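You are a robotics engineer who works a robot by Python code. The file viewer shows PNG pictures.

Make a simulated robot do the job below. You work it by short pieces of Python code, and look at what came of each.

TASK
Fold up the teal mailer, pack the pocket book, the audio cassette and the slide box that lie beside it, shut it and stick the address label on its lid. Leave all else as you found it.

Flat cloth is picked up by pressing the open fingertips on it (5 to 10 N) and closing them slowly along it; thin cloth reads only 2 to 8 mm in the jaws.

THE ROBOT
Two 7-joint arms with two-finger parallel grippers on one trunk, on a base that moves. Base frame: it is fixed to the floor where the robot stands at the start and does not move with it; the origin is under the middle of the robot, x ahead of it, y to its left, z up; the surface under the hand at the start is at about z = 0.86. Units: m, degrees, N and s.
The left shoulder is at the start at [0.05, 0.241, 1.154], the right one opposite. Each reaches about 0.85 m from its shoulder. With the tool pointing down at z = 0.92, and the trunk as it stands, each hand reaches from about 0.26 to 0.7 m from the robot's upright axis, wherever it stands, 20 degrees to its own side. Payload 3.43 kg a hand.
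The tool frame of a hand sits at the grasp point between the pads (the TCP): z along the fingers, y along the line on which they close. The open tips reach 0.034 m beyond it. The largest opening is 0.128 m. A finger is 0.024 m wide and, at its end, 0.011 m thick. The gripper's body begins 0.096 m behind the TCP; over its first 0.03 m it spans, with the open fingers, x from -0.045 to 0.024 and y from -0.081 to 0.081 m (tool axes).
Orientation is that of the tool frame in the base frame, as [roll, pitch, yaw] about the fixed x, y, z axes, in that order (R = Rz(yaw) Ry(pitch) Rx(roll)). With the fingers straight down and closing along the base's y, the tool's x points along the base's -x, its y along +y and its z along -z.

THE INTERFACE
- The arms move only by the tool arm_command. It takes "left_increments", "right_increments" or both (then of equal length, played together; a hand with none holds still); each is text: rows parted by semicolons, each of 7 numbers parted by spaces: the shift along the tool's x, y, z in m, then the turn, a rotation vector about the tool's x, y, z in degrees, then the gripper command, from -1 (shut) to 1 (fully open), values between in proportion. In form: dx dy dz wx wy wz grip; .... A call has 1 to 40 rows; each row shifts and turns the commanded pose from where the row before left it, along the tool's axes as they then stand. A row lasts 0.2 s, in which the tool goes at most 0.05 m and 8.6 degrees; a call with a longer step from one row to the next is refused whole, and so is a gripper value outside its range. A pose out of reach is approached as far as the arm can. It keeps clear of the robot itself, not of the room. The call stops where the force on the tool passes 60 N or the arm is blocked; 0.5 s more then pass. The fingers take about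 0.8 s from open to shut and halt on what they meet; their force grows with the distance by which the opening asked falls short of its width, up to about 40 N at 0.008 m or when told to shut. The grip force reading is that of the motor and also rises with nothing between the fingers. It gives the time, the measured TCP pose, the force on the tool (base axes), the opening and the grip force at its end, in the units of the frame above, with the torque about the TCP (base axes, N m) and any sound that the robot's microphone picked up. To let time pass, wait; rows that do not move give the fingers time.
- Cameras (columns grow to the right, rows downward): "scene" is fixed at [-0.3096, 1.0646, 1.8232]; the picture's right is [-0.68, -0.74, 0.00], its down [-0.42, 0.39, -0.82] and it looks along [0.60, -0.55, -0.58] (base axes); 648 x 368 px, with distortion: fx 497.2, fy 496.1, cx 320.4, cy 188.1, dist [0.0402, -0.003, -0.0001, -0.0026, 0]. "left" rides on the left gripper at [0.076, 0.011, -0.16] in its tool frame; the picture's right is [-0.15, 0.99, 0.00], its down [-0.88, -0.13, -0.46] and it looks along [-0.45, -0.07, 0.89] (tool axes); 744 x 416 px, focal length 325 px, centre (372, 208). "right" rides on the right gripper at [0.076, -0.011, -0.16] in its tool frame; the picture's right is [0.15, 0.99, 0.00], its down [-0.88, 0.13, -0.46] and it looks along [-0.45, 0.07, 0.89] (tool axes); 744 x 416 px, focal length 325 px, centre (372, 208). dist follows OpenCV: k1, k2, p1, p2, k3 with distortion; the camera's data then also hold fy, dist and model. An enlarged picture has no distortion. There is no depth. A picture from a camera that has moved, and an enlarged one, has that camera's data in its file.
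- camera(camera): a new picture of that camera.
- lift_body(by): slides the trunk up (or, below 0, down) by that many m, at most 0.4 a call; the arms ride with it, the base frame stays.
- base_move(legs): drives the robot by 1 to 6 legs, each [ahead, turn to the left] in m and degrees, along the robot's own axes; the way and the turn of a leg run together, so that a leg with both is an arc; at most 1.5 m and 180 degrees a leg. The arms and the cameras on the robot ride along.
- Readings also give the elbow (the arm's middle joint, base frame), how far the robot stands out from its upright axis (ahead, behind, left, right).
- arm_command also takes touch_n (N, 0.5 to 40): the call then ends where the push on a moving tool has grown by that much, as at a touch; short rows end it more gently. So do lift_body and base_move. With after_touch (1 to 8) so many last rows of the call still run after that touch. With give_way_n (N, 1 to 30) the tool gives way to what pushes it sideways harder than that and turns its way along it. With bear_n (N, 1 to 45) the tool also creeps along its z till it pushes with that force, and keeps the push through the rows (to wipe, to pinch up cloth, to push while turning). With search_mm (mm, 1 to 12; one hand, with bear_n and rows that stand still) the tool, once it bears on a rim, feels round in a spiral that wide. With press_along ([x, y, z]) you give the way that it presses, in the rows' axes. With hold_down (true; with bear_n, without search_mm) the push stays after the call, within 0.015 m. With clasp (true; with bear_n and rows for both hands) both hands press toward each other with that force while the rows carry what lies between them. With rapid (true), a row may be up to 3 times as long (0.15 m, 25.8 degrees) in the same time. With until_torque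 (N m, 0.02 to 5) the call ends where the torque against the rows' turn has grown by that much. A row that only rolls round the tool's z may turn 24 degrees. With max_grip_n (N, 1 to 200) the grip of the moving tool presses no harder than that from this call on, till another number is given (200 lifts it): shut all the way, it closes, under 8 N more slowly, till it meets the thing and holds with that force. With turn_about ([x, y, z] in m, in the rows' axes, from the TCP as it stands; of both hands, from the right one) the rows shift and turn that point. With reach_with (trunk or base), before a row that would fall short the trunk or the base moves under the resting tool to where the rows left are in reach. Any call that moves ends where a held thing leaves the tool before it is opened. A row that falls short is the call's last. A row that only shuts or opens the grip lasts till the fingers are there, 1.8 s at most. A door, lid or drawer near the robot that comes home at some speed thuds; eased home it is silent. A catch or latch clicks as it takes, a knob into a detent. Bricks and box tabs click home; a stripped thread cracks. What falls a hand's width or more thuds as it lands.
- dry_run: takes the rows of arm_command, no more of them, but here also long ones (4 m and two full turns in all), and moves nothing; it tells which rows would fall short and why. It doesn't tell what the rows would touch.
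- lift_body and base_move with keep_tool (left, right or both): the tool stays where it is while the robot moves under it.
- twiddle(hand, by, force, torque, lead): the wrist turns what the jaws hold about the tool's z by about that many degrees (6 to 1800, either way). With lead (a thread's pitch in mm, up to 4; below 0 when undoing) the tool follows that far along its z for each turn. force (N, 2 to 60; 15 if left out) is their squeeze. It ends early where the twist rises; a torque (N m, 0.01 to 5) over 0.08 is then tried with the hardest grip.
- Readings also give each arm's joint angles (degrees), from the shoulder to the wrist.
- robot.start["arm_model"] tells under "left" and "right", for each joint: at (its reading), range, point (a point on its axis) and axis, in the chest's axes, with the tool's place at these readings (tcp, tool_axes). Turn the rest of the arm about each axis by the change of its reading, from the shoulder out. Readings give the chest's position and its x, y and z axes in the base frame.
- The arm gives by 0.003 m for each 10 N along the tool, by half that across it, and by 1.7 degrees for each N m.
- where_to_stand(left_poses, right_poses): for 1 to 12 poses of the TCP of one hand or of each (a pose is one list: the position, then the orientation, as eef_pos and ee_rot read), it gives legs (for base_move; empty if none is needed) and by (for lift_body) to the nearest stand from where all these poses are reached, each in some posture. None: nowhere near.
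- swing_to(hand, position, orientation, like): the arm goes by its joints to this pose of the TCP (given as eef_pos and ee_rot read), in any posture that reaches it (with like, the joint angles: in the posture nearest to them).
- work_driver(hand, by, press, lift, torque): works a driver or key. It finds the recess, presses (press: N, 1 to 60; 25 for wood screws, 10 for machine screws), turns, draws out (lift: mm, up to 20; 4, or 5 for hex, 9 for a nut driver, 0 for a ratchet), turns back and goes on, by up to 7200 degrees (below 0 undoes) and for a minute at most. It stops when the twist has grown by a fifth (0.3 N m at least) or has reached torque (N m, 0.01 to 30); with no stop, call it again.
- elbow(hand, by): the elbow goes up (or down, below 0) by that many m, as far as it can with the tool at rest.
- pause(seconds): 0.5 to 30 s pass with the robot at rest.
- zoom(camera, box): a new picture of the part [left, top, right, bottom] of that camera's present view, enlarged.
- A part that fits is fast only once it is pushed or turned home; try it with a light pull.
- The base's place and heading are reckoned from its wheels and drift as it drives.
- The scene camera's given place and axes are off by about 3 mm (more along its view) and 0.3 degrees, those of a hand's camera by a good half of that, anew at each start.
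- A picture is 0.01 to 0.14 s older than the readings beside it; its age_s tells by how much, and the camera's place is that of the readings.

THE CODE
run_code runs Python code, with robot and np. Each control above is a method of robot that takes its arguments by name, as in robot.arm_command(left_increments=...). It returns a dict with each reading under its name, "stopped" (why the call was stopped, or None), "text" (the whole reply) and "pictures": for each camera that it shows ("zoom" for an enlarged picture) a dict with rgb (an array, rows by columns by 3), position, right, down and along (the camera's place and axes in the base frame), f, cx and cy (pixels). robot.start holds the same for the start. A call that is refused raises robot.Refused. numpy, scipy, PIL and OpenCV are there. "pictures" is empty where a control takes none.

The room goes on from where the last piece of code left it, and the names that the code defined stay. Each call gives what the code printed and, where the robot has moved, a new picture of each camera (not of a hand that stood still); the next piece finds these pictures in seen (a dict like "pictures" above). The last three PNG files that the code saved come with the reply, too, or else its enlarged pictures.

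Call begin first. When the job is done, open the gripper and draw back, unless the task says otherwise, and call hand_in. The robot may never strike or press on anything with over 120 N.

Request:
begin()

```text
The code runs in /workdir/runs/start0.
time: 0.0
left_eef_pos: [0.3827, 0.297, 1.1076]
left_ee_rot: [-180.0, 0.0, -179.9]
left_force: [0.5, 0.4, 0.0]
left_torque: [0.02, 0.01, -0.02]
left_gripper_width: 0.1281
left_finger_force: 0.1
left_joint angles: [-21.2, 129.3, 38.8, 109.0, 127.8, -88.1, 39.0]
left_elbow: [0.1423, 0.4713, 1.3416]
right_eef_pos: [0.488, -0.1096, 1.1754]
right_ee_rot: [179.8, 0.1, 179.9]
right_force: [0.3, 0.0, 0.6]
right_torque: [-0.02, 0.01, -0.01]
right_gripper_width: 0.1281
right_finger_force: 0.0
right_joint angles: [120.6, 19.6, -90.1, 69.5, -65.7, 108.9, -125.9]
right_elbow: [0.3074, -0.3272, 1.3075]
trunk travel left (down, up): [-0.325, 0.076]
robot x, y, heading: [-0.0001, 0.0006, 0.2]
stands out: [0.535, 0.28, 0.548, 0.388]
chest position: [0.0008, 0.0009, 1.1528]
chest axes: [[1.0, 0.0, 0.0], [0.0, 1.0, 0.0], [0.0, 0.0, 1.0]]
at 0 s; pictures: scene, right, left
```

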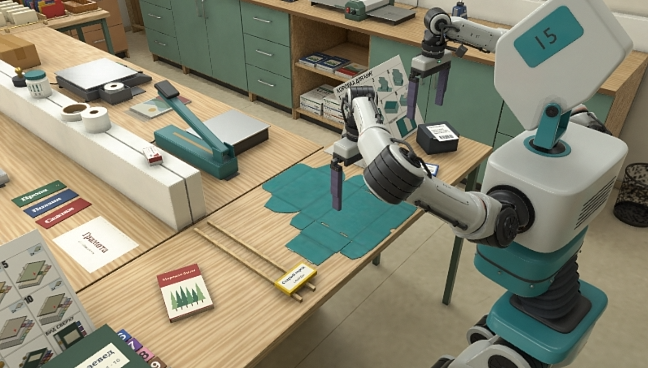

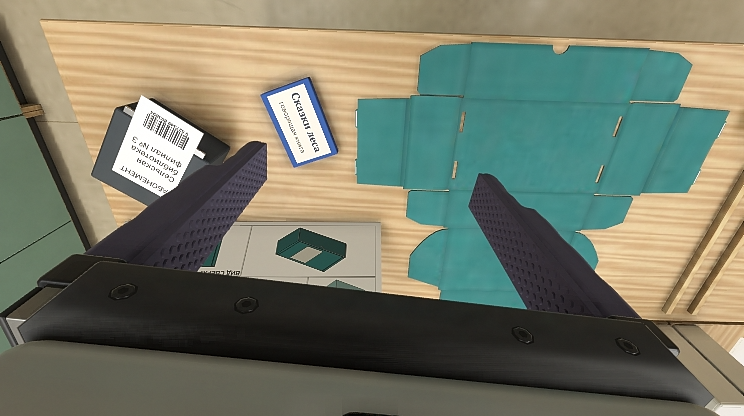

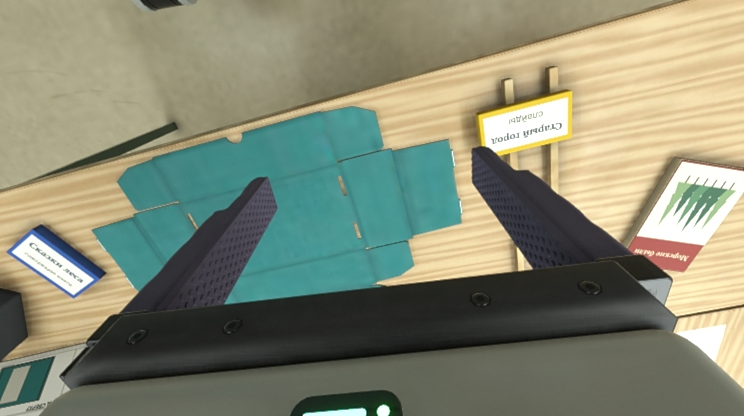

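```python
import json
print(robot.start.keys())
print(robot.start['arm_model'])
for k,v in robot.start['pictures'].items():
    print(k,{a:(b if a!='rgb' else b.shape) for a,b in v.items()})
r=robot.zoom(camera='scene',box=[320,50,440,160])
r=robot.zoom(camera='scene',box=[230,130,450,290])
r=robot.zoom(camera='scene',box=[140,210,340,340])
```

```text
dict_keys(['stopped', 'text', 'time', 'left_eef_pos', 'left_ee_rot', 'left_force', 'left_torque', 'left_gripper_width', 'left_finger_force', 'left_joint angles', 'left_elbow', 'right_eef_pos', 'right_ee_rot', 'right_force', 'right_torque', 'right_gripper_width', 'right_finger_force', 'right_joint angles', 'right_elbow', 'trunk travel left (down, up)', 'robot x, y, heading', 'stands out', 'chest position', 'chest axes', 'pictures', 'arm_model'])
{'left': {'at': [-21.23, 129.27, 38.79, 109.03, 127.81, -88.14, 38.96], 'range': [[-66.0, 170.0], [-23.0, 147.0], [-147.0, 147.0], [2.0, 144.0], [-164.0, 164.0], [-115.0, 115.0], [-172.0, 172.0]], 'point': [[0.05, 0.1768, 0.0], [0.05, 0.2412, 0.0], [0.0713, 0.3131, 0.0549], [0.1391, 0.4732, 0.1863], [0.224, 0.425, 0.1955], [0.3828, 0.297, 0.189], [0.3828, 0.2971, 0.134]], 'axis': [[0.0, -1.0, 0.0], [0.9321, 0.0, -0.3622], [-0.2293, -0.7741, -0.59], [0.3654, 0.4934, -0.7893], [-0.7781, 0.6273, 0.032], [-0.6277, -0.7785, -0.0006], [-0.0008, -0.0001, 1.0]], 'slides': [False, False, False, False, False, False, False], 'tcp': [0.3829, 0.2971, -0.047], 'tool_axes': [[-1.0, -0.0015, -0.0008], [-0.0015, 1.0, 0.0001], [0.0008, 0.0001, -1.0]]}, 'right': {'at': [120.58, 19.55, -90.12, 69.5, -65.66, 108.91, -125.92], 'range': [[-66.0, 170.0], [-23.0, 147.0], [-147.0, 147.0], [2.0, 144.0], [-164.0, 164.0], [-115.0, 115.0], [-172.0, 172.0]], 'point': [[0.05, -0.1767, 0.0], [0.05, -0.2411, 0.0],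 [0.1254, -0.2723, 0.0446], [0.3073, -0.3261, 0.152], [0.3737, -0.2655, 0.1911], [0.4869, -0.1093, 0.2575], [0.487, -0.1092, 0.2025]], 'axis': [[0.0, -1.0, 0.0], [0.5087, 0.0, -0.8609], [0.8113, -0.3347, 0.4794], [-0.5082, 0.0019, 0.8613], [0.555, 0.7654, 0.3258], [-0.8095, 0.5871, -0.0004], [0.0014, 0.0013, -1.0]], 'slides': [False, False, False, False, False, False, False], 'tcp': [0.4873, -0.109, 0.0215], 'tool_axes': [[-1.0, 0.0007, -0.0014], [0.0007, 1.0, 0.0013], [0.0014, 0.0013, -1.0]]}}
scene {'position': array([-0.3096,  1.0646,  1.8232]), 'right': array([-0.6773, -0.7357,  0.    ]), 'down': array([-0.4235,  0.3899, -0.8177]), 'along': array([ 0.6016, -0.5538, -0.5757]), 'f': 497.2, 'cx': 320.4, 'cy': 188.1, 'fy': 496.1, 'dist': array([ 0.0402, -0.003 , -0.0001, -0.0026,  0.    ]), 'model': 'radial', 'age_s': 0.087, 'rgb': (368, 648, 3)}
right {'position': array([ 0.4106, -0.1193,  1.3353]), 'right': array([-1.447e-01,  9.894e-01,  3.000e-04]), 'down': array([0.879 , 0.1285, 0.4592]), 'along': array([ 0.4543,  0.0667, -0.8883]), 'f': 325.3, 'cx': 372.0, 'cy': 208.0, 'age_s': 0.112, 'rgb': (416, 744, 3)}
left {'position': array([0.3073, 0.3068, 1.267 ]), 'right': array([0.1451, 0.9894, 0.0011]), 'down': array([ 0.8805, -0.1296,  0.4561]), 'along': array([ 0.4514, -0.0652, -0.89  ]), 'f': 325.3, 'cx': 372.0, 'cy': 208.0, 'age_s': 0.112, 'rgb': (416, 744, 3)}
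at 0 s; pictures: 002_zoom.png, 003_zoom.png, 004_zoom.png
```

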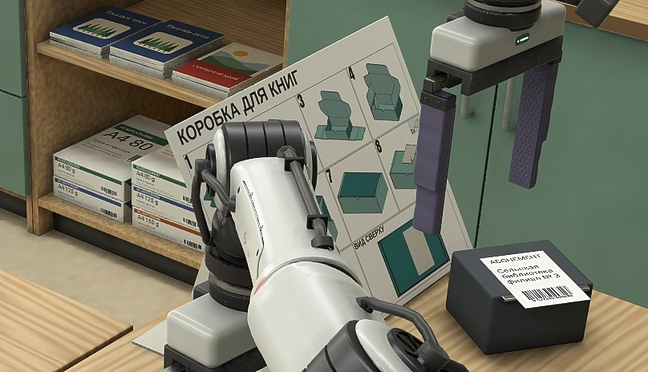

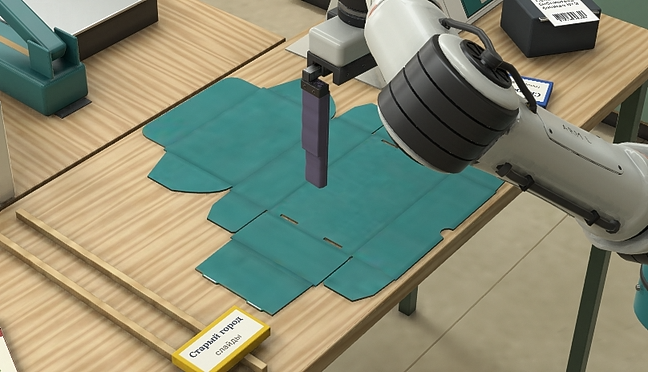

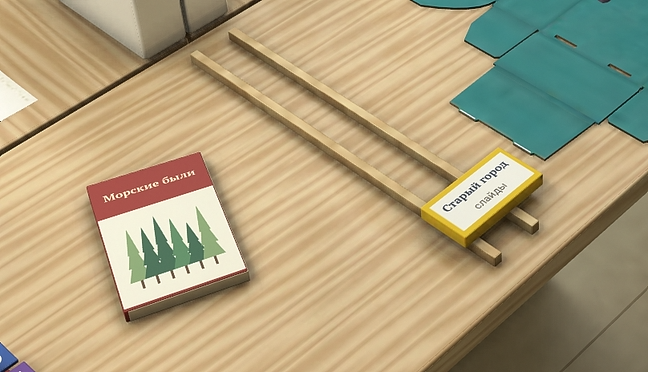

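```python
import numpy as np, cv2, time
from scipy.spatial.transform import Rotation as Rot
from PIL import Image
np.set_printoptions(precision=4,suppress=True,linewidth=160)
S={'last':robot.start}
def upd(r):
    if 'left_eef_pos' in r: S['last']=r
    return r
def Rm(rpy): return Rot.from_euler('xyz',rpy,degrees=True).as_matrix()
def rpy(R): return Rot.from_matrix(R).as_euler('xyz',degrees=True)
def pose(h):
    r=S['last']; return np.array(r[h+'_eef_pos'],float),Rm(r[h+'_ee_rot'])
def ray(pic,u,v):
    fx=pic['f'];fy=pic.get('fy',fx)
    if 'dist' in pic and pic['dist'] is not None:
        K=np.array([[fx,0,pic['cx']],[0,fy,pic['cy']],[0,0,1.]])
        x,y=cv2.undistortPoints(np.array([[[u,v]]],float),K,np.array(pic['dist'],float))[0,0]
    else:
        x=(u-pic['cx'])/fx;y=(v-pic['cy'])/fy
    d=np.array(pic['along'])+x*np.array(pic['right'])+y*np.array(pic['down'])
    return np.array(pic['position'],float),d/np.linalg.norm(d)
def onz(pic,u,v,z):
    o,d=ray(pic,u,v); return o+d*(z-o[2])/d[2]
def proj(pic,P):
    P=np.atleast_2d(np.array(P,float))-np.array(pic['position'])
    X=P@np.array(pic['right']);Y=P@np.array(pic['down']);Z=P@np.array(pic['along'])
    x=X/Z;y=Y/Z
    if 'dist' in pic and pic['dist'] is not None:
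        k1,k2,p1,p2,k3=pic['dist'];r2=x*x+y*y;c=1+k1*r2+k2*r2**2+k3*r2**3
        x,y=x*c+2*p1*x*y+p2*(r2+2*x*x),y*c+p1*(r2+2*y*y)+2*p2*x*y
    return np.stack([pic['f']*x+pic['cx'],pic.get('fy',pic['f'])*y+pic['cy']],1)
def tri(obs):
    A=np.zeros((3,3));b=np.zeros(3)
    for pic,u,v in obs:
        o,d=ray(pic,u,v);M=np.eye(3)-np.outer(d,d);A+=M;b+=M@o
    P=np.linalg.solve(A,b)
    return P,[float(np.linalg.norm(np.cross(P-ray(*o)[0],ray(*o)[1]))) for o in obs]
def ortho(pic,z,x0,x1,y0,y1,res=0.001,grid=0.05,name=None):
    # top view: up = +x, left = +y
    xs=np.arange(x1,x0,-res);ys=np.arange(y1,y0,-res)
    X,Y=np.meshgrid(xs,ys,indexing='ij')
    P=np.stack([X.ravel(),Y.ravel(),np.full(X.size,z)],1)
    uv=proj(pic,P).reshape(X.shape+(2,)).astype(np.float32)
    im=cv2.remap(np.ascontiguousarray(pic['rgb']),uv[...,0]-0.5,uv[...,1]-0.5,cv2.INTER_CUBIC)
    if grid:
        ov=im.copy()
        for x in np.arange(np.ceil(x0/grid)*grid,x1,grid):
            r=int(round((x1-x)/res));cv2.line(ov,(0,r),(im.shape[1],r),(255,255,0),1)
        for y in np.arange(np.ceil(y0/grid)*grid,y1,grid):
            c=int(round((y1-y)/res));cv2.line(ov,(c,0),(c,im.shape[0]),(255,255,0),1)
        im=cv2.addWeighted(im,0.7,ov,0.3,0)
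        for x in np.arange(np.ceil(x0/grid)*grid,x1,grid):
            r=int(round((x1-x)/res));cv2.putText(im,'%.2f'%x,(0,r-2),cv2.FONT_HERSHEY_SIMPLEX,0.4,(255,0,0),1)
        for y in np.arange(np.ceil(y0/grid)*grid,y1,grid):
            c=int(round((y1-y)/res));cv2.putText(im,'%.2f'%y,(c+2,12),cv2.FONT_HERSHEY_SIMPLEX,0.4,(255,0,0),1)
    if name: Image.fromarray(im).save(name)
    return im
P0=robot.start['pictures']
# triangulate some features for table height
print(tri([(P0['right'],561,53),(P0['left'],235,142)]))
print(tri([(P0['right'],685,193),(P0['left'],461,222)]))
print(tri([(P0['right'],727,111),(P0['left'],452,139)]))
ortho(P0['right'],0.86,0.2,0.8,-0.55,0.45,0.001,name='a.png')
ortho(P0['left'],0.86,0.2,0.8,-0.25,0.75,0.001,name='b.png')
ortho(P0['scene'],0.86,0.2,1.0,-0.55,0.8,0.0012,name='c.png')
```

```text
(array([0.3913, 0.1237, 0.8724]), [0.0010232086687220858, 0.0010232086687222072])
(array([0.5502, 0.3986, 0.8695]), [0.0010991672734725663, 0.0010991672734726296])
(array([0.4279, 0.3899, 0.8653]), [0.0017058008494387977, 0.0017058008494387233])
at 0 s; pictures: a.png, b.png, c.png
```

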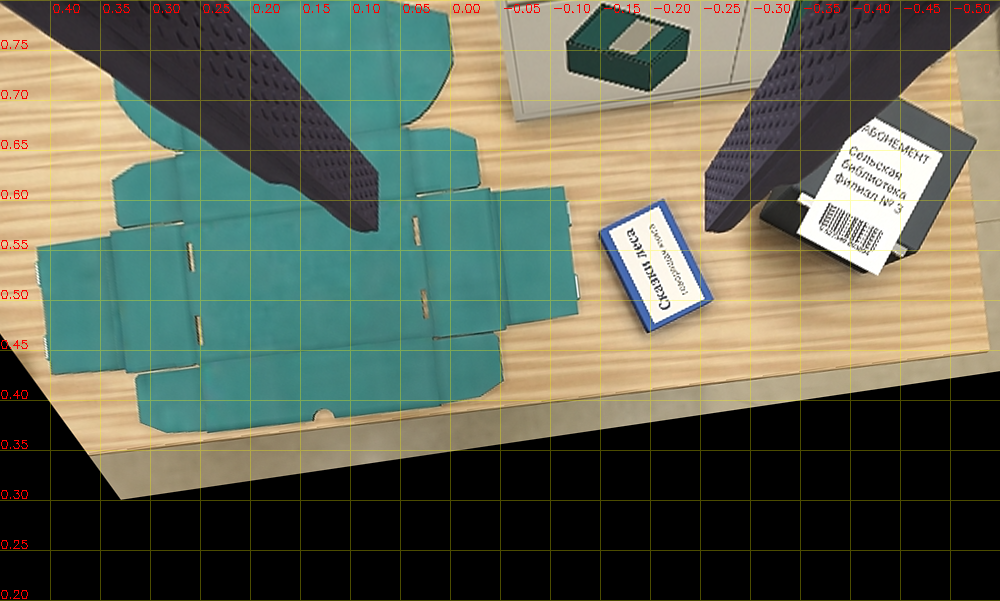

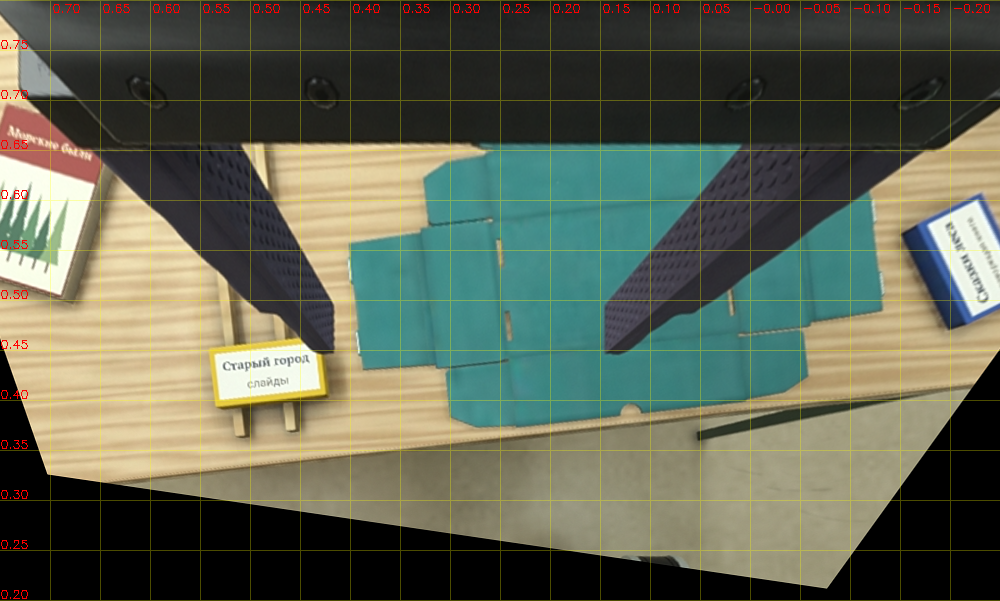

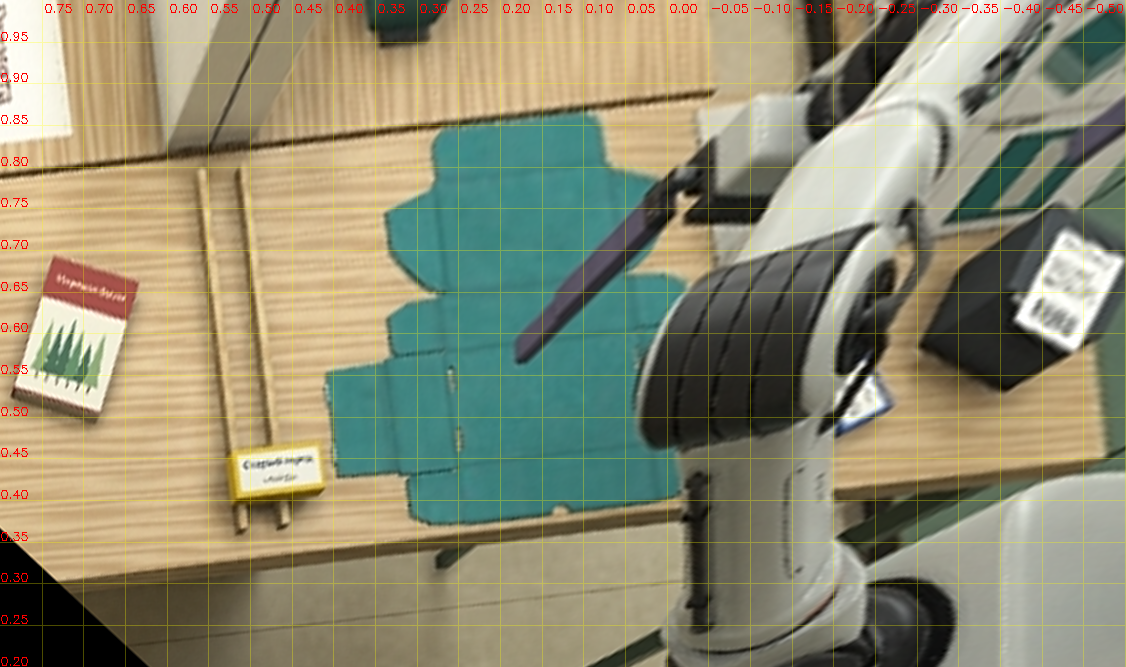

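```python
G={'left':1.0,'right':1.0}
def g_of(w): return float(np.clip(w/0.128*2-1,-1,1))
def nsteps(p0,R0,p1,R1,ds=0.04,da=8.0):
    return max(1,int(np.ceil(max(np.linalg.norm(p1-p0)/ds,np.degrees(np.linalg.norm(Rot.from_matrix(R0.T@R1).as_rotvec()))/da))))
def interp(p0,R0,p1,R1,n):
    rv=Rot.from_matrix(R0.T@R1).as_rotvec()
    return [(p0+(p1-p0)*k/n,R0@Rot.from_rotvec(rv*k/n).as_matrix()) for k in range(1,n+1)]
def rows_from(p,R,seq):
    out=[]
    for (p1,R1,g) in seq:
        d=R.T@(p1-p);w=np.degrees(Rot.from_matrix(R.T@R1).as_rotvec())
        out.append('%.5f %.5f %.5f %.3f %.3f %.3f %.4f'%(*d,*w,g));p,R=p1,R1
    return ';'.join(out)
def show(r,hs=('left','right')):
    s='t=%.1f stop=%s'%(r['time'],r['stopped'])
    for h in hs:
        s+='\n %s p=%s r=%s F=%s T=%s w=%.4f gf=%.1f q=%s'%(h,r[h+'_eef_pos'],r[h+'_ee_rot'],r[h+'_force'],r[h+'_torque'],r[h+'_gripper_width'],r[h+'_finger_force'],r[h+'_joint angles'])
    known=('time:','left_','right_','trunk travel','robot x','stands out','chest')
    ex=[l for l in r['text'].split('\n') if l.strip() and not l.startswith(known)]
    print(s, ('\n  >> '+' | '.join(ex)) if ex else '')
def plan(h,wps,ds=0.04,da=8.0,start=None):
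    p,R=start if start is not None else pose(h); g=G[h]; seq=[]
    for w in wps:
        p1=p if w[0] is None else np.array(w[0],float)
        R1=R if len(w)<2 or w[1] is None else (w[1] if np.ndim(w[1])==2 else Rm(w[1]))
        if len(w)>2 and w[2] is not None: g=w[2]
        for a,b in interp(p,R,p1,R1,nsteps(p,R,p1,R1,ds,da)): seq.append((a,b,g))
        p,R=p1,R1
    return seq
def run(seqs,quiet=False,**kw):
    n=max(len(s) for s in seqs.values())
    for h in seqs: seqs[h]=list(seqs[h])+[seqs[h][-1]]*(n-len(seqs[h]))
    st={h:pose(h) for h in seqs}
    for i in range(0,n,40):
        a={}
        for h in seqs:
            a[h+'_increments']=rows_from(*st[h],seqs[h][i:i+40]); l=seqs[h][min(i+39,n-1)]; st[h]=l[:2]; G[h]=l[2]
        r=upd(robot.arm_command(**a,**kw))
        if r['stopped']: break
    if not quiet: show(r,tuple(seqs))
    return r
def mv(h,*wps,ds=0.04,da=8.0,**kw):
    return run({h:plan(h,wps,ds,da)},**kw)
def dry(h,*wps):
    p,R=pose(h);seq=[]
    for w in wps:
        p1=p if w[0] is None else np.array(w[0],float); R1=R if len(w)<2 or w[1] is None else (w[1] if np.ndim(w[1])==2 else Rm(w[1]))
        seq.append((p1,R1,G[h]));p,R=p1,R1
    r=robot.dry_run(**{h+'_increments':rows_from(*pose(h),seq)}); print(r['text']); return r
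def Rax(z,y=None,x=None):
    z=np.array(z,float);z/=np.linalg.norm(z)
    if y is not None:
        y=np.array(y,float);y=y-z*(y@z);y/=np.linalg.norm(y);x=np.cross(y,z)
    else:
        x=np.array(x,float);x=x-z*(x@z);x/=np.linalg.norm(x);y=np.cross(z,x)
    return np.stack([x,y,z],1)
DOWN=Rm([180,0,180])
def Rz(a): return Rot.from_euler('z',a,degrees=True).as_matrix()
def Ry(a): return Rot.from_euler('y',a,degrees=True).as_matrix()
def Rx(a): return Rot.from_euler('x',a,degrees=True).as_matrix()
Rt=Ry(-40)@DOWN
print(Rt)
dry('right',([0.47,-0.2,1.15],Rt))
```

```text
[[-0.766   0.      0.6428]
 [ 0.      1.      0.    ]
 [-0.6428  0.     -0.766 ]]
every row is in reach
at 0 s; pictures: scene
```

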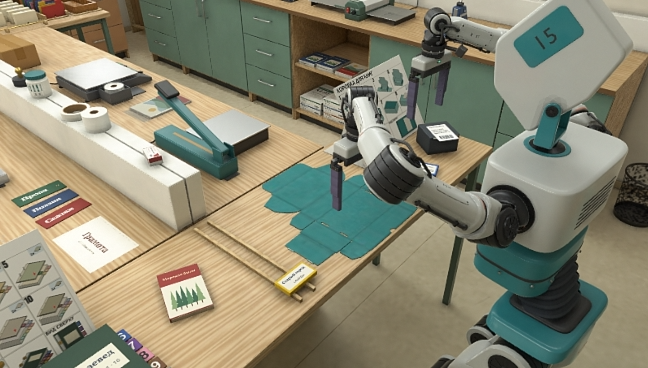

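```python
r=mv('right',([0.50,-0.2,1.15],Ry(-45)@DOWN))
pic=r['pictures']['right']
Image.fromarray(pic['rgb'][::-1,::-1]).resize((1488,832),Image.LANCZOS).save('a.png')
```

```text
t=1.8 stop=None
 right p=[0.499, -0.1994, 1.1506] r=[-179.7, 44.9, -179.8] F=[0.6, 0.1, -0.1] T=[0.0, -0.01, 0.0] w=0.1281 gf=0.0 q=[125.1, 52.2, -96.0, 122.5, -102.7, 81.9, -108.5] 
  >> right joints allow a turn about the tool's z of: [280.0, -60.0]
Traceback (most recent call last):
  File "code4", line 3, in <module>
    pic=r['pictures']['right']
        ~~~~~~~~~~~~~^^^^^^^^^
KeyError: 'right'
at 2 s; pictures: scene, right
```

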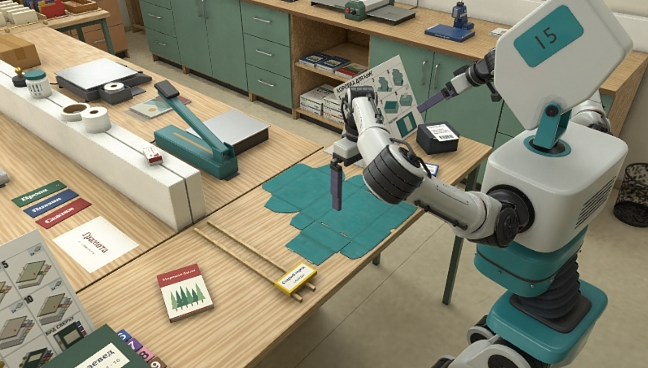

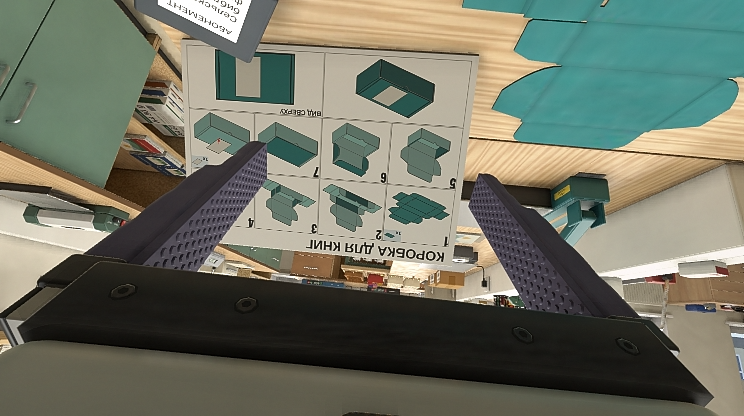

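```python
r=mv('right',([0.52,-0.26,1.17],Ry(-52)@DOWN))
def zm(cam,box,name=None,flip=None,scale=1):
    r=robot.zoom(camera=cam,box=[int(b) for b in box]); p=r['pictures']['zoom']
    if name:
        im=p['rgb'][::-1,::-1] if flip else p['rgb']
        im=Image.fromarray(np.ascontiguousarray(im))
        if scale!=1: im=im.resize((int(im.width*scale),int(im.height*scale)),Image.LANCZOS)
        im.save(name)
    return p
def cam(c): 
    r=robot.camera(camera=c); return r['pictures'][c]
p=zm('right',[230,0,540,240],'a.png',True,1.6)
print(p['rgb'].shape)
```

```text
t=2.7 stop=None
 right p=[0.5213, -0.2607, 1.17] r=[179.5, 51.9, 179.7] F=[0.6, -0.8, 0.2] T=[-0.01, -0.01, -0.01] w=0.1281 gf=0.1 q=[124.1, 63.4, -95.5, 122.8, -108.7, 76.4, -117.9] 
  >> right joints allow a turn about the tool's z of: [290.0, -50.0]
(416, 744, 3)
at 3 s; pictures: scene, right, a.png
```

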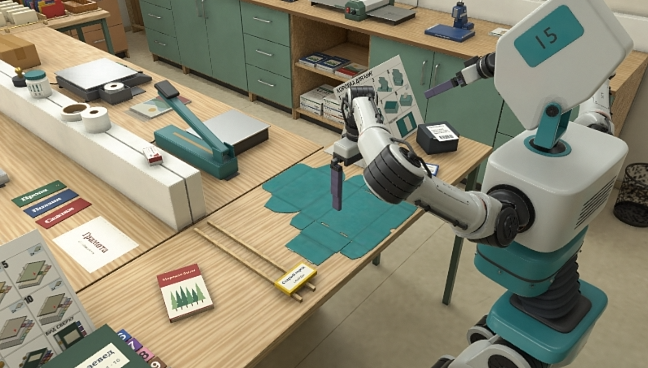

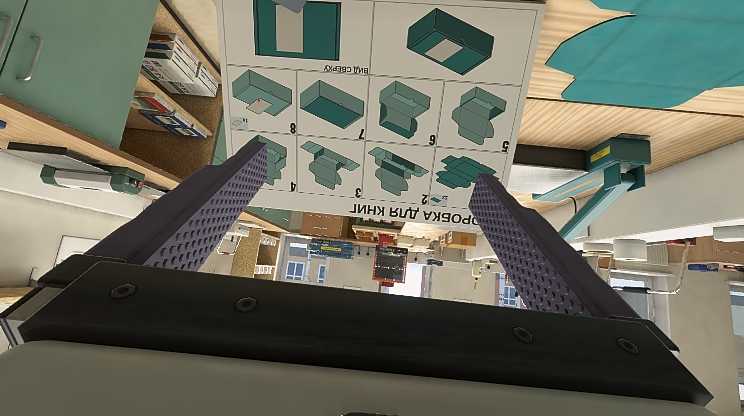

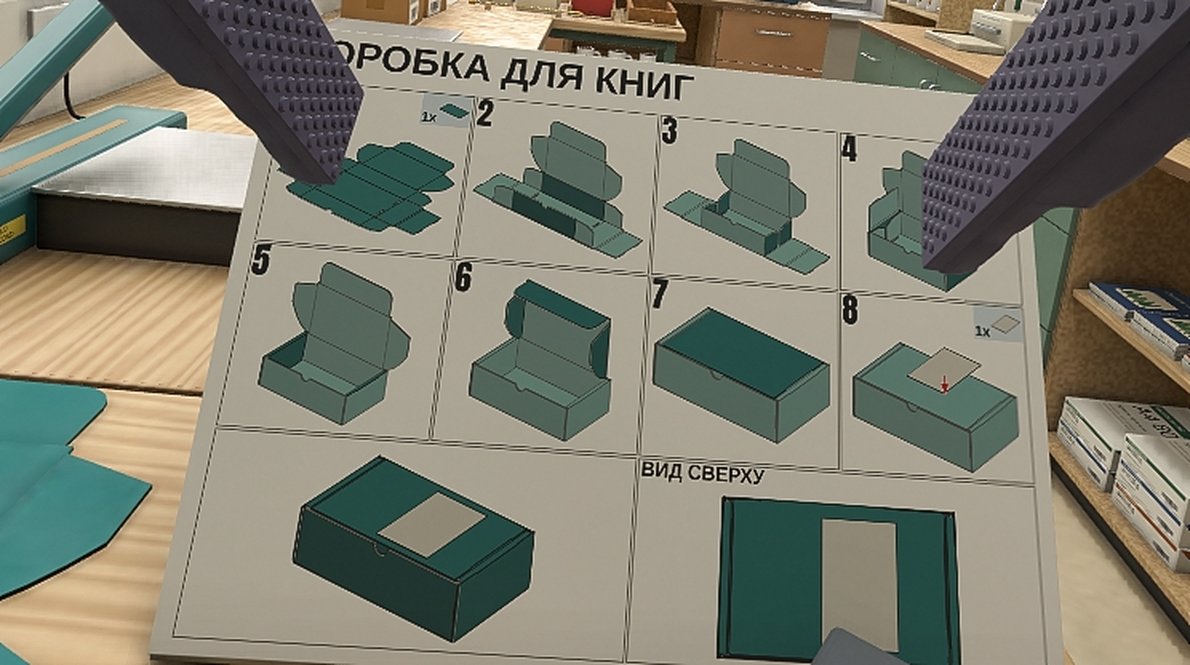

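```python
r=mv('right',([0.52,-0.29,1.15],Ry(-46)@DOWN),quiet=True)
p=cam('right')
Image.fromarray(p['rgb']).save('d.png')
p=zm('right',[250,130,450,240],'a.png',True,1.6)
p=zm('right',[250,0,530,150],'b.png',True,1.6)
```

```text
at 3 s; pictures: scene, right, d.png, a.png, b.png
```

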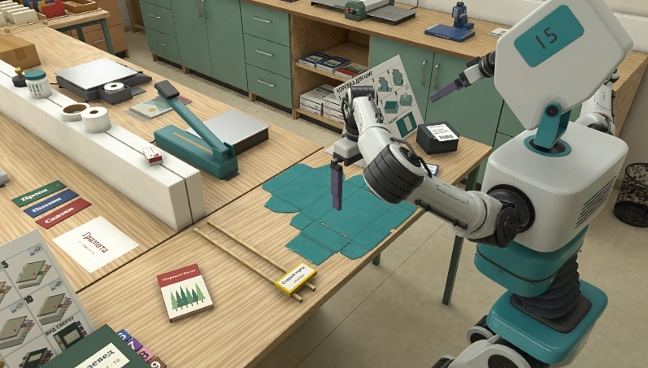

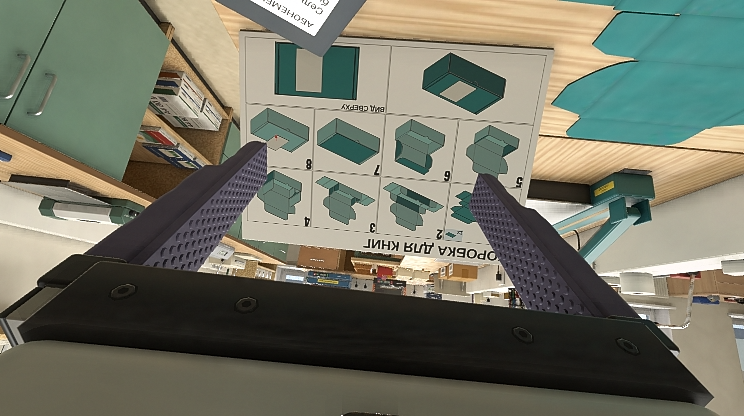

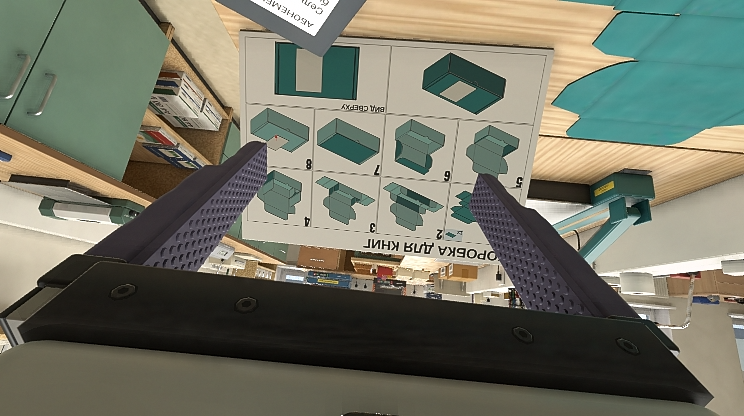

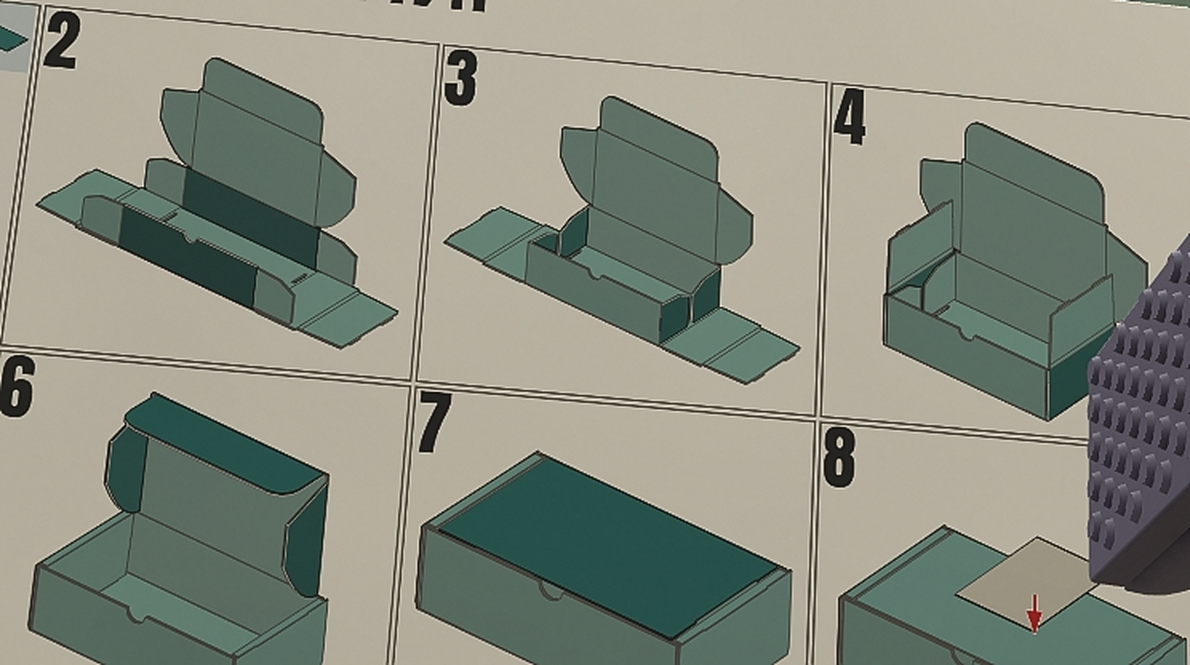

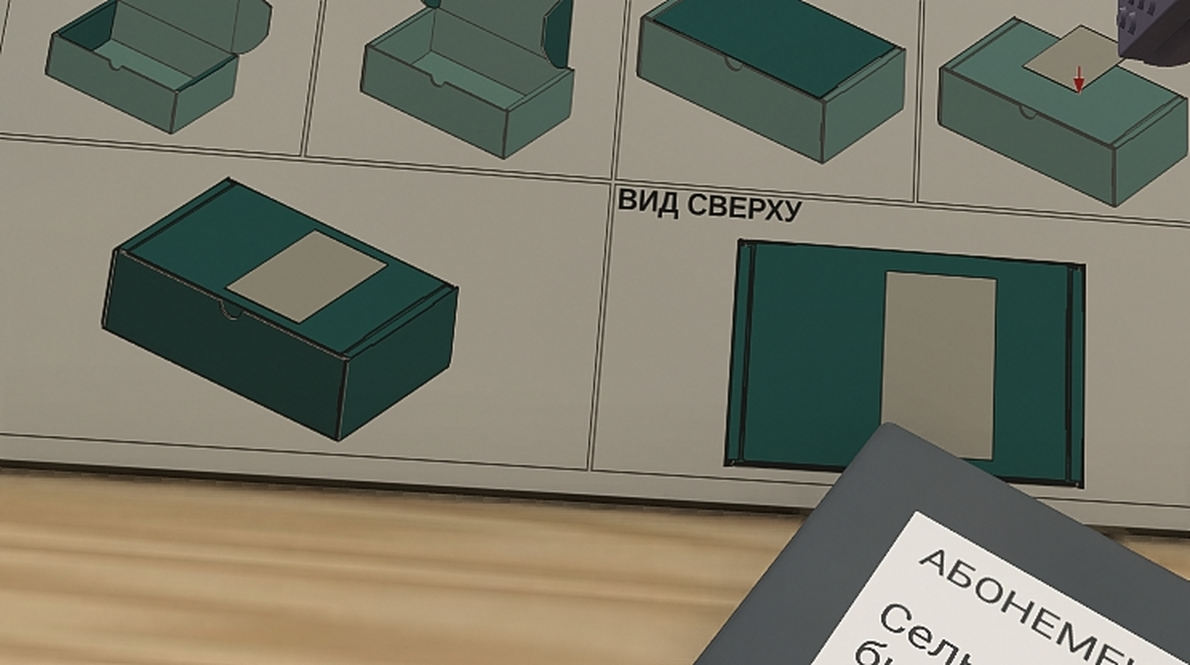

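```python
r=run({'right':plan('right',[([0.50,-0.2,1.17],Ry(-30)@DOWN),([0.62,0.0,1.08],DOWN)]),'left':plan('left',[([0.60,0.33,1.08],DOWN)])})
A1=cam('right');B1=cam('left')
ortho(A1,0.865,0.33,0.9,-0.3,0.45,0.0007,name='a.png')
ortho(B1,0.865,0.33,0.9,-0.05,0.7,0.0007,name='b.png')
```

```text
t=5.3 stop=None
 right p=[0.5534, -0.1157, 1.1289] r=[-179.7, 17.0, 180.0] F=[-0.2, 0.5, 0.3] T=[-0.02, -0.04, -0.03] w=0.1281 gf=0.1 q=[119.1, 23.7, -96.5, 79.0, -79.1, 90.8, -125.1]
 left p=[0.5867, 0.3287, 1.0804] r=[179.9, 0.0, -179.9] F=[-0.3, 0.1, 0.0] T=[-0.03, -0.01, -0.05] w=0.1281 gf=0.0 q=[-65.5, 147.0, 72.2, 51.2, 108.3, -99.7, 16.7] 
  >> left hand out of reach, approached as far as the arm can: row 6 (row 6: joint 1, 2 at its end (1 is at the shoulder); short by 0.013 m and 0.0 degrees) | left joints allow a turn about the tool's z of: [190.0, -150.0] | right joints allow a turn about the tool's z of: [310.0, -40.0]
at 5 s; pictures: scene, right, left, a.png, b.png
```

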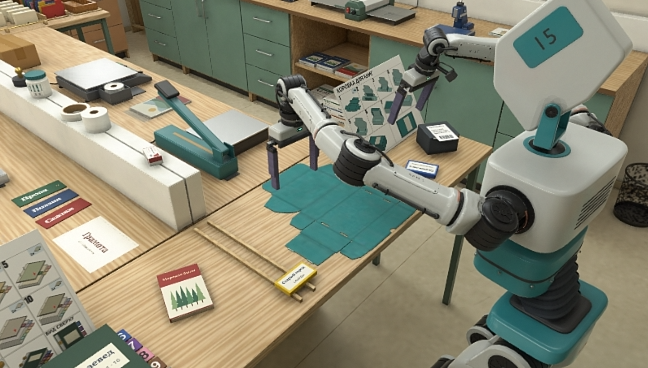

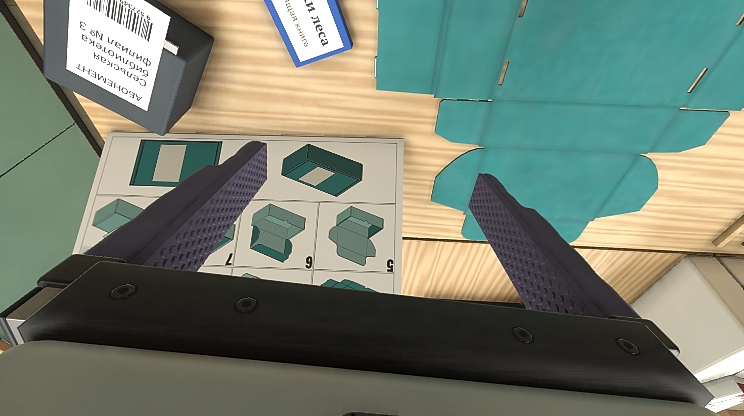

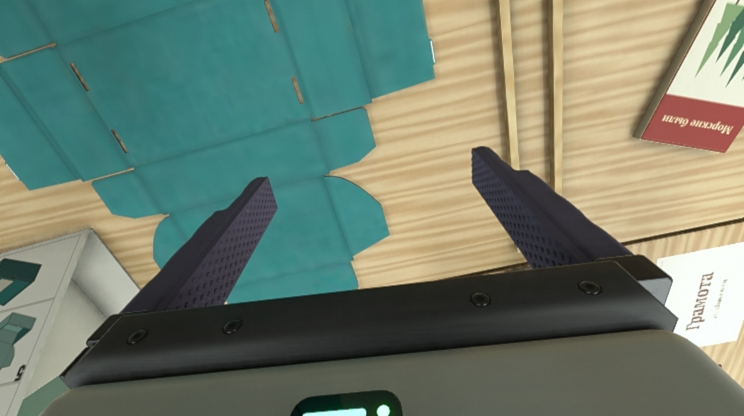

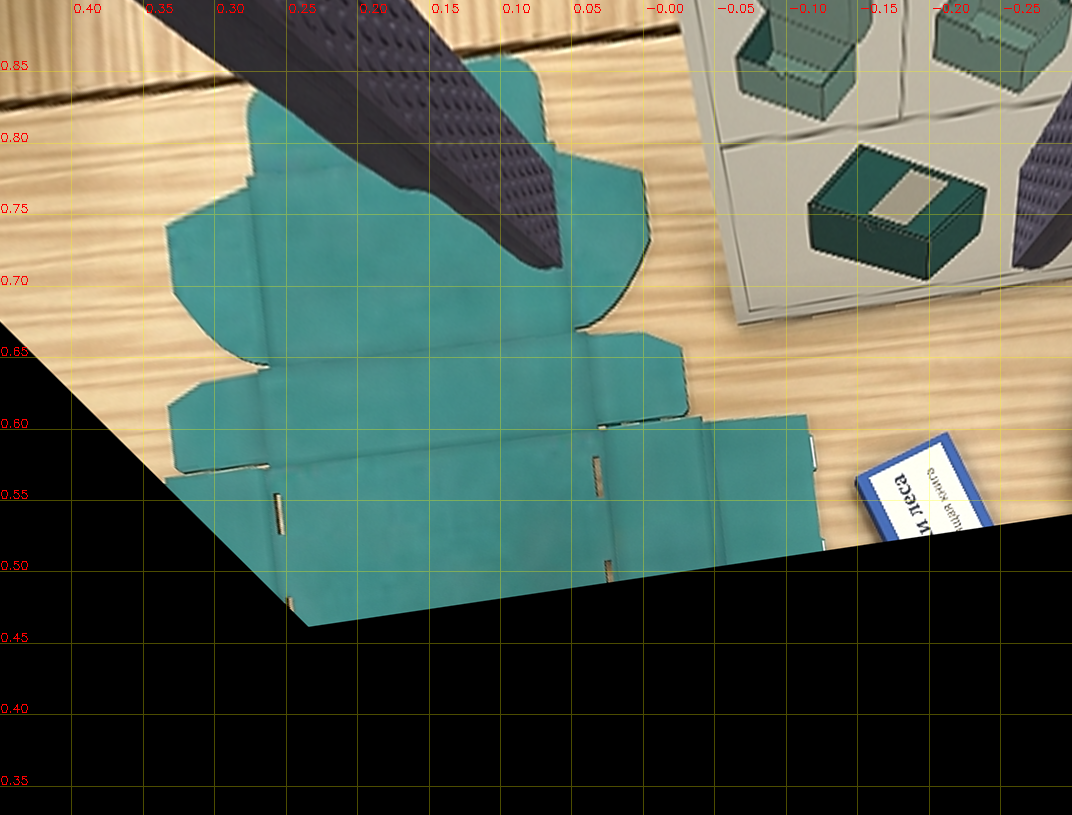

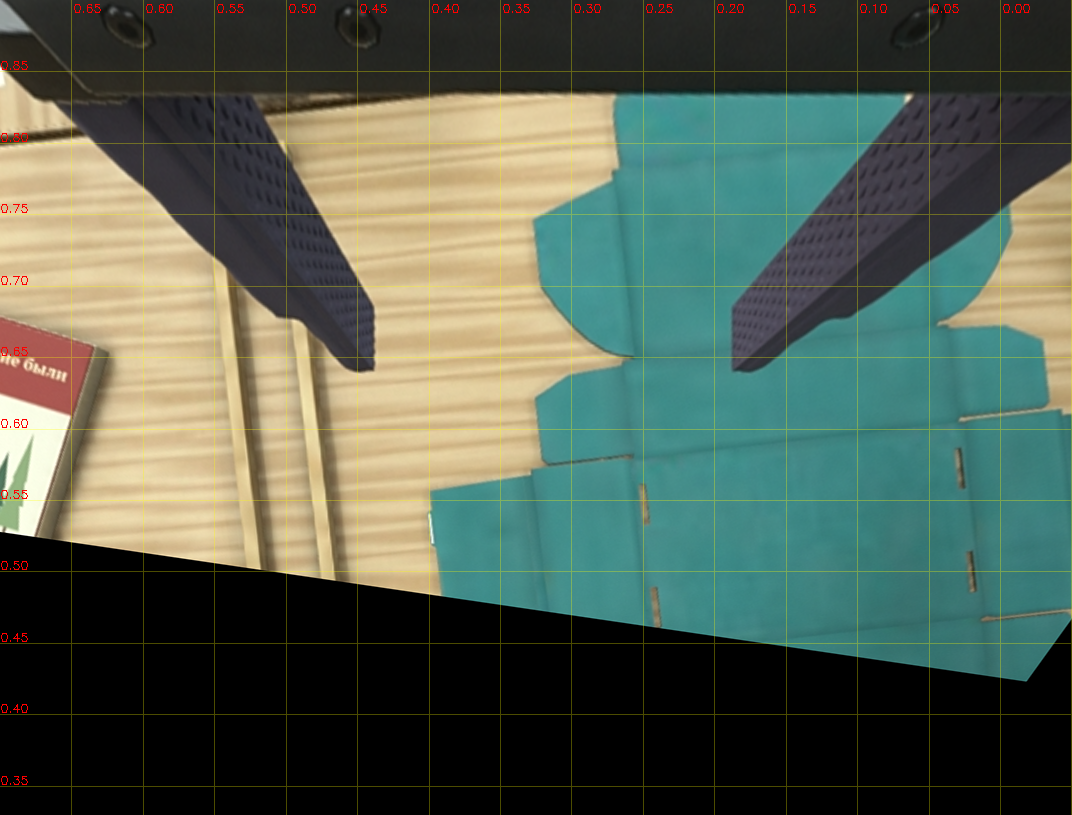

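```python
AM=robot.start['arm_model']
def fk(h,q,chest=None,full=False):
    m=AM[h];R=np.eye(3);t=np.zeros(3);pts=[];axs=[]
    for i in range(7):
        a=np.array(m['axis'][i],float);a/=np.linalg.norm(a);p=np.array(m['point'][i],float)
        pts.append(R@p+t);axs.append(R@a)
        Ri=Rot.from_rotvec(a*np.radians(q[i]-m['at'][i])).as_matrix()
        t=R@(p-Ri@p)+t;R=R@Ri
    P=R@np.array(m['tcp'])+t;RT=R@np.array(m['tool_axes']).T
    if chest is None: chest=(np.array(S['last']['chest position']),np.array(S['last']['chest axes']).T)
    c,C=chest
    if full: return C@P+c,C@RT,np.array(pts)@C.T+c,np.array(axs)@C.T
    return C@P+c,C@RT
for h in ('left','right'):
    P,R=fk(h,S['last'][h+'_joint angles']);print(P,rpy(R),S['last'][h+'_eef_pos'],S['last'][h+'_ee_rot'])
def ik(h,P,R,q0,chest=None,it=80,center=0.0):
    q=np.array(q0,float);rg=np.array(AM[h]['range'])
    for _ in range(it):
        p,Rr,pts,axs=fk(h,q,chest,True)
        e=np.r_[P-p,0.3*Rot.from_matrix(R@Rr.T).as_rotvec()]
        J=np.concatenate([np.cross(axs,p-pts).T,0.3*axs.T])
        Ji=J.T@np.linalg.inv(J@J.T+1e-4*np.eye(6))
        dq=Ji@e
        if center:
            mid=rg.mean(1);hw=(rg[:,1]-rg[:,0])/2
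            dq+=(np.eye(7)-Ji@J)@(-center*((q-mid)/hw)**3)
        q=np.clip(q+np.clip(np.degrees(dq),-15,15),rg[:,0],rg[:,1])
        if np.linalg.norm(e)<1e-4 and not center: break
    p,Rr=fk(h,q,chest)
    return q,np.linalg.norm(P-p),np.degrees(np.linalg.norm(Rot.from_matrix(R@Rr.T).as_rotvec()))
for q0 in ([120,20,90,70,65,108,125],[120,20,90,70,65,108,-55],[120,20,-90,70,-65,108,-55],[60,40,60,80,60,80,0]):
    q,a,b=ik('left',np.array([0.45,0.33,1.12]),DOWN,q0)
    print(q,a,b,fk('left',q,full=True)[2][3])
print(fk('left',[120.6,19.6,90.1,69.5,65.7,108.9,125.9]),fk('right',[120.6,19.6,-90.1,69.5,-65.7,108.9,-125.9]))
print(fk('left',[0,0,0,0,0,0,0],full=True))
```

```text
[0.5859 0.3287 1.081 ] [ 179.9255    0.0486 -179.8557] [0.5867, 0.3287, 1.0804] [179.9, 0.0, -179.9]
[ 0.5538 -0.1152  1.1299] [-179.7498   17.1097  179.7994] [0.5534, -0.1157, 1.1289] [-179.7, 17.0, 180.0]
[145.3369 -23.     132.0093  90.6251  40.4187  81.6165 136.0766] 0.0015940407072551315 0.4165500234138103 [0.2259 0.134  1.3854]
[100.3251 -23.      66.5446  91.8192  78.7249 115.     114.3615] 0.06599481618646826 8.021051202692265 [0.3357 0.1372 1.2138]
[ 110.9413   55.3427  -81.7507   90.5702  -76.7394  115.     -140.948 ] 5.335343270217727e-05 0.012961007664545875 [0.2281 0.4852 1.2249]
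[100.3251 -23.      66.5446  91.8192  78.7249 115.     114.3615] 0.06599481576257152 8.02105125840395 [0.3357 0.1372 1.2138]
(array([0.34  , 0.5887, 1.0885]), array([[-0.8338, -0.5429,  0.0999],
       [-0.5437,  0.7763, -0.3191],
       [ 0.0957, -0.3204, -0.9424]])) (array([ 0.4869, -0.1091,  1.1753]), array([[-1.    ,  0.0019,  0.0028],
       [ 0.0019,  1.    ,  0.002 ],
       [-0.0028,  0.002 , -1.    ]]))
(array([0.0495, 0.2417, 0.3074]), array([[-1.    , -0.    ,  0.0004],
       [-0.    ,  1.    ,  0.0002],
       [-0.0004,  0.0002, -1.    ]]), array([[0.0494, 0.177 , 1.1535],
       [0.0494, 0.2414, 1.1535],
       [0.0494, 0.2415, 1.0605],
       [0.0694, 0.2415, 0.8435],
       [0.0495, 0.2416, 0.7475],
       [0.0495, 0.2416, 0.5434],
       [0.0495, 0.2417, 0.4884]]), array([[ 0.    , -1.    , -0.0002],
       [ 1.    ,  0.    ,  0.0002],
       [-0.0002, -0.0003,  1.    ],
       [ 0.    , -1.    , -0.0003],
       [-0.0003, -0.0002,  1.    ],
       [-0.    , -1.    , -0.0002],
       [-0.0004, -0.0002,  1.    ]]))
at 5 s; pictures: none, as the robot has not moved
```

```python
def swing(h,p,R,like=None):
    a=dict(hand=h,position=[float(x) for x in p],orientation=[float(x) for x in rpy(R)])
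    if like is not None: a['like']=[float(x) for x in like]
    r=upd(robot.swing_to(**a));show(r,(h,));return r
r=mv('left',([0.45,0.36,1.12],DOWN))
try:
    swing('left',[0.45,0.36,1.12],DOWN,[125,50,-100,95,-65,100,-140])
except robot.Refused as e: print('refused',e)
print(S['last']['text'])
```

```text
t=6.5 stop=None
 left p=[0.4526, 0.3593, 1.1179] r=[-180.0, 0.4, -179.9] F=[-0.1, 0.6, -1.0] T=[-0.03, 0.03, 0.01] w=0.1281 gf=0.1 q=[-40.9, 125.3, 57.3, 89.0, 115.9, -99.7, 28.7] 
  >> left joints allow a turn about the tool's z of: [200.0, -160.0]
t=13.0 stop=None
 left p=[0.4496, 0.3605, 1.1198] r=[179.9, -0.2, -179.8] F=[0.2, 0.1, 0.4] T=[0.02, -0.01, -0.03] w=0.1281 gf=0.0 q=[127.5, 57.6, -105.1, 88.8, -70.5, 107.3, -148.4] 
time: 13.0
left_eef_pos: [0.4496, 0.3605, 1.1198]
left_ee_rot: [179.9, -0.2, -179.8]
left_force: [0.2, 0.1, 0.4]
left_torque: [0.02, -0.01, -0.03]
left_gripper_width: 0.1281
left_finger_force: 0.0
left_joint angles: [127.5, 57.6, -105.1, 88.8, -70.5, 107.3, -148.4]
left_elbow: [0.1969, 0.4912, 1.2597]
right_eef_pos: [0.5535, -0.1159, 1.1289]
right_ee_rot: [-179.8, 17.2, -180.0]
right_force: [0.0, 0.8, 0.0]
right_torque: [-0.03, 0.01, -0.01]
right_gripper_width: 0.1281
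right_finger_force: 0.1
right_joint angles: [119.3, 23.9, -96.9, 79.5, -78.9, 90.3, -125.0]
right_elbow: [0.3048, -0.3473, 1.2916]
trunk travel left (down, up): [-0.325, 0.076]
robot x, y, heading: [-0.0001, 0.0006, 0.2]
stands out: [0.576, 0.28, 0.558, 0.414]
chest position: [-0.0, 0.0001, 1.153]
chest axes: [[1.0, 0.0, 0.0001], [0.0, 1.0, -0.0001], [-0.0001, 0.0001, 1.0]]
at 13 s; pictures: scene, left
```

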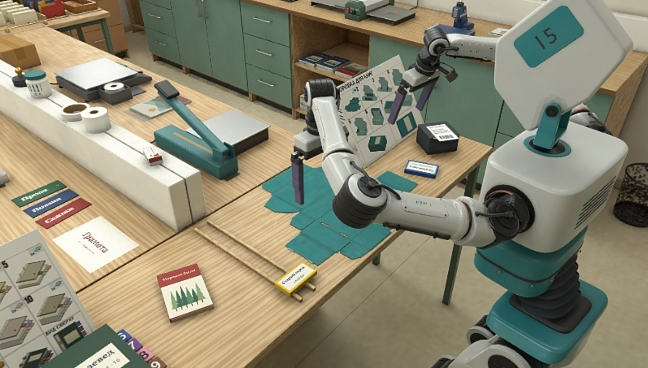

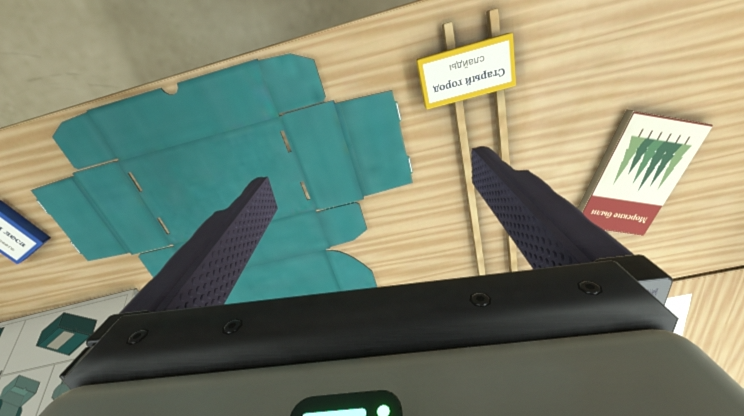

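```python
p=zm('scene',[275,205,385,270],'a.png',False,1.8)
p=zm('scene',[250,155,350,220],'b.png',False,1.8)
p=zm('scene',[350,160,450,235],'c.png',False,1.8)
```

```text
at 13 s; pictures: a.png, b.png, c.png
```

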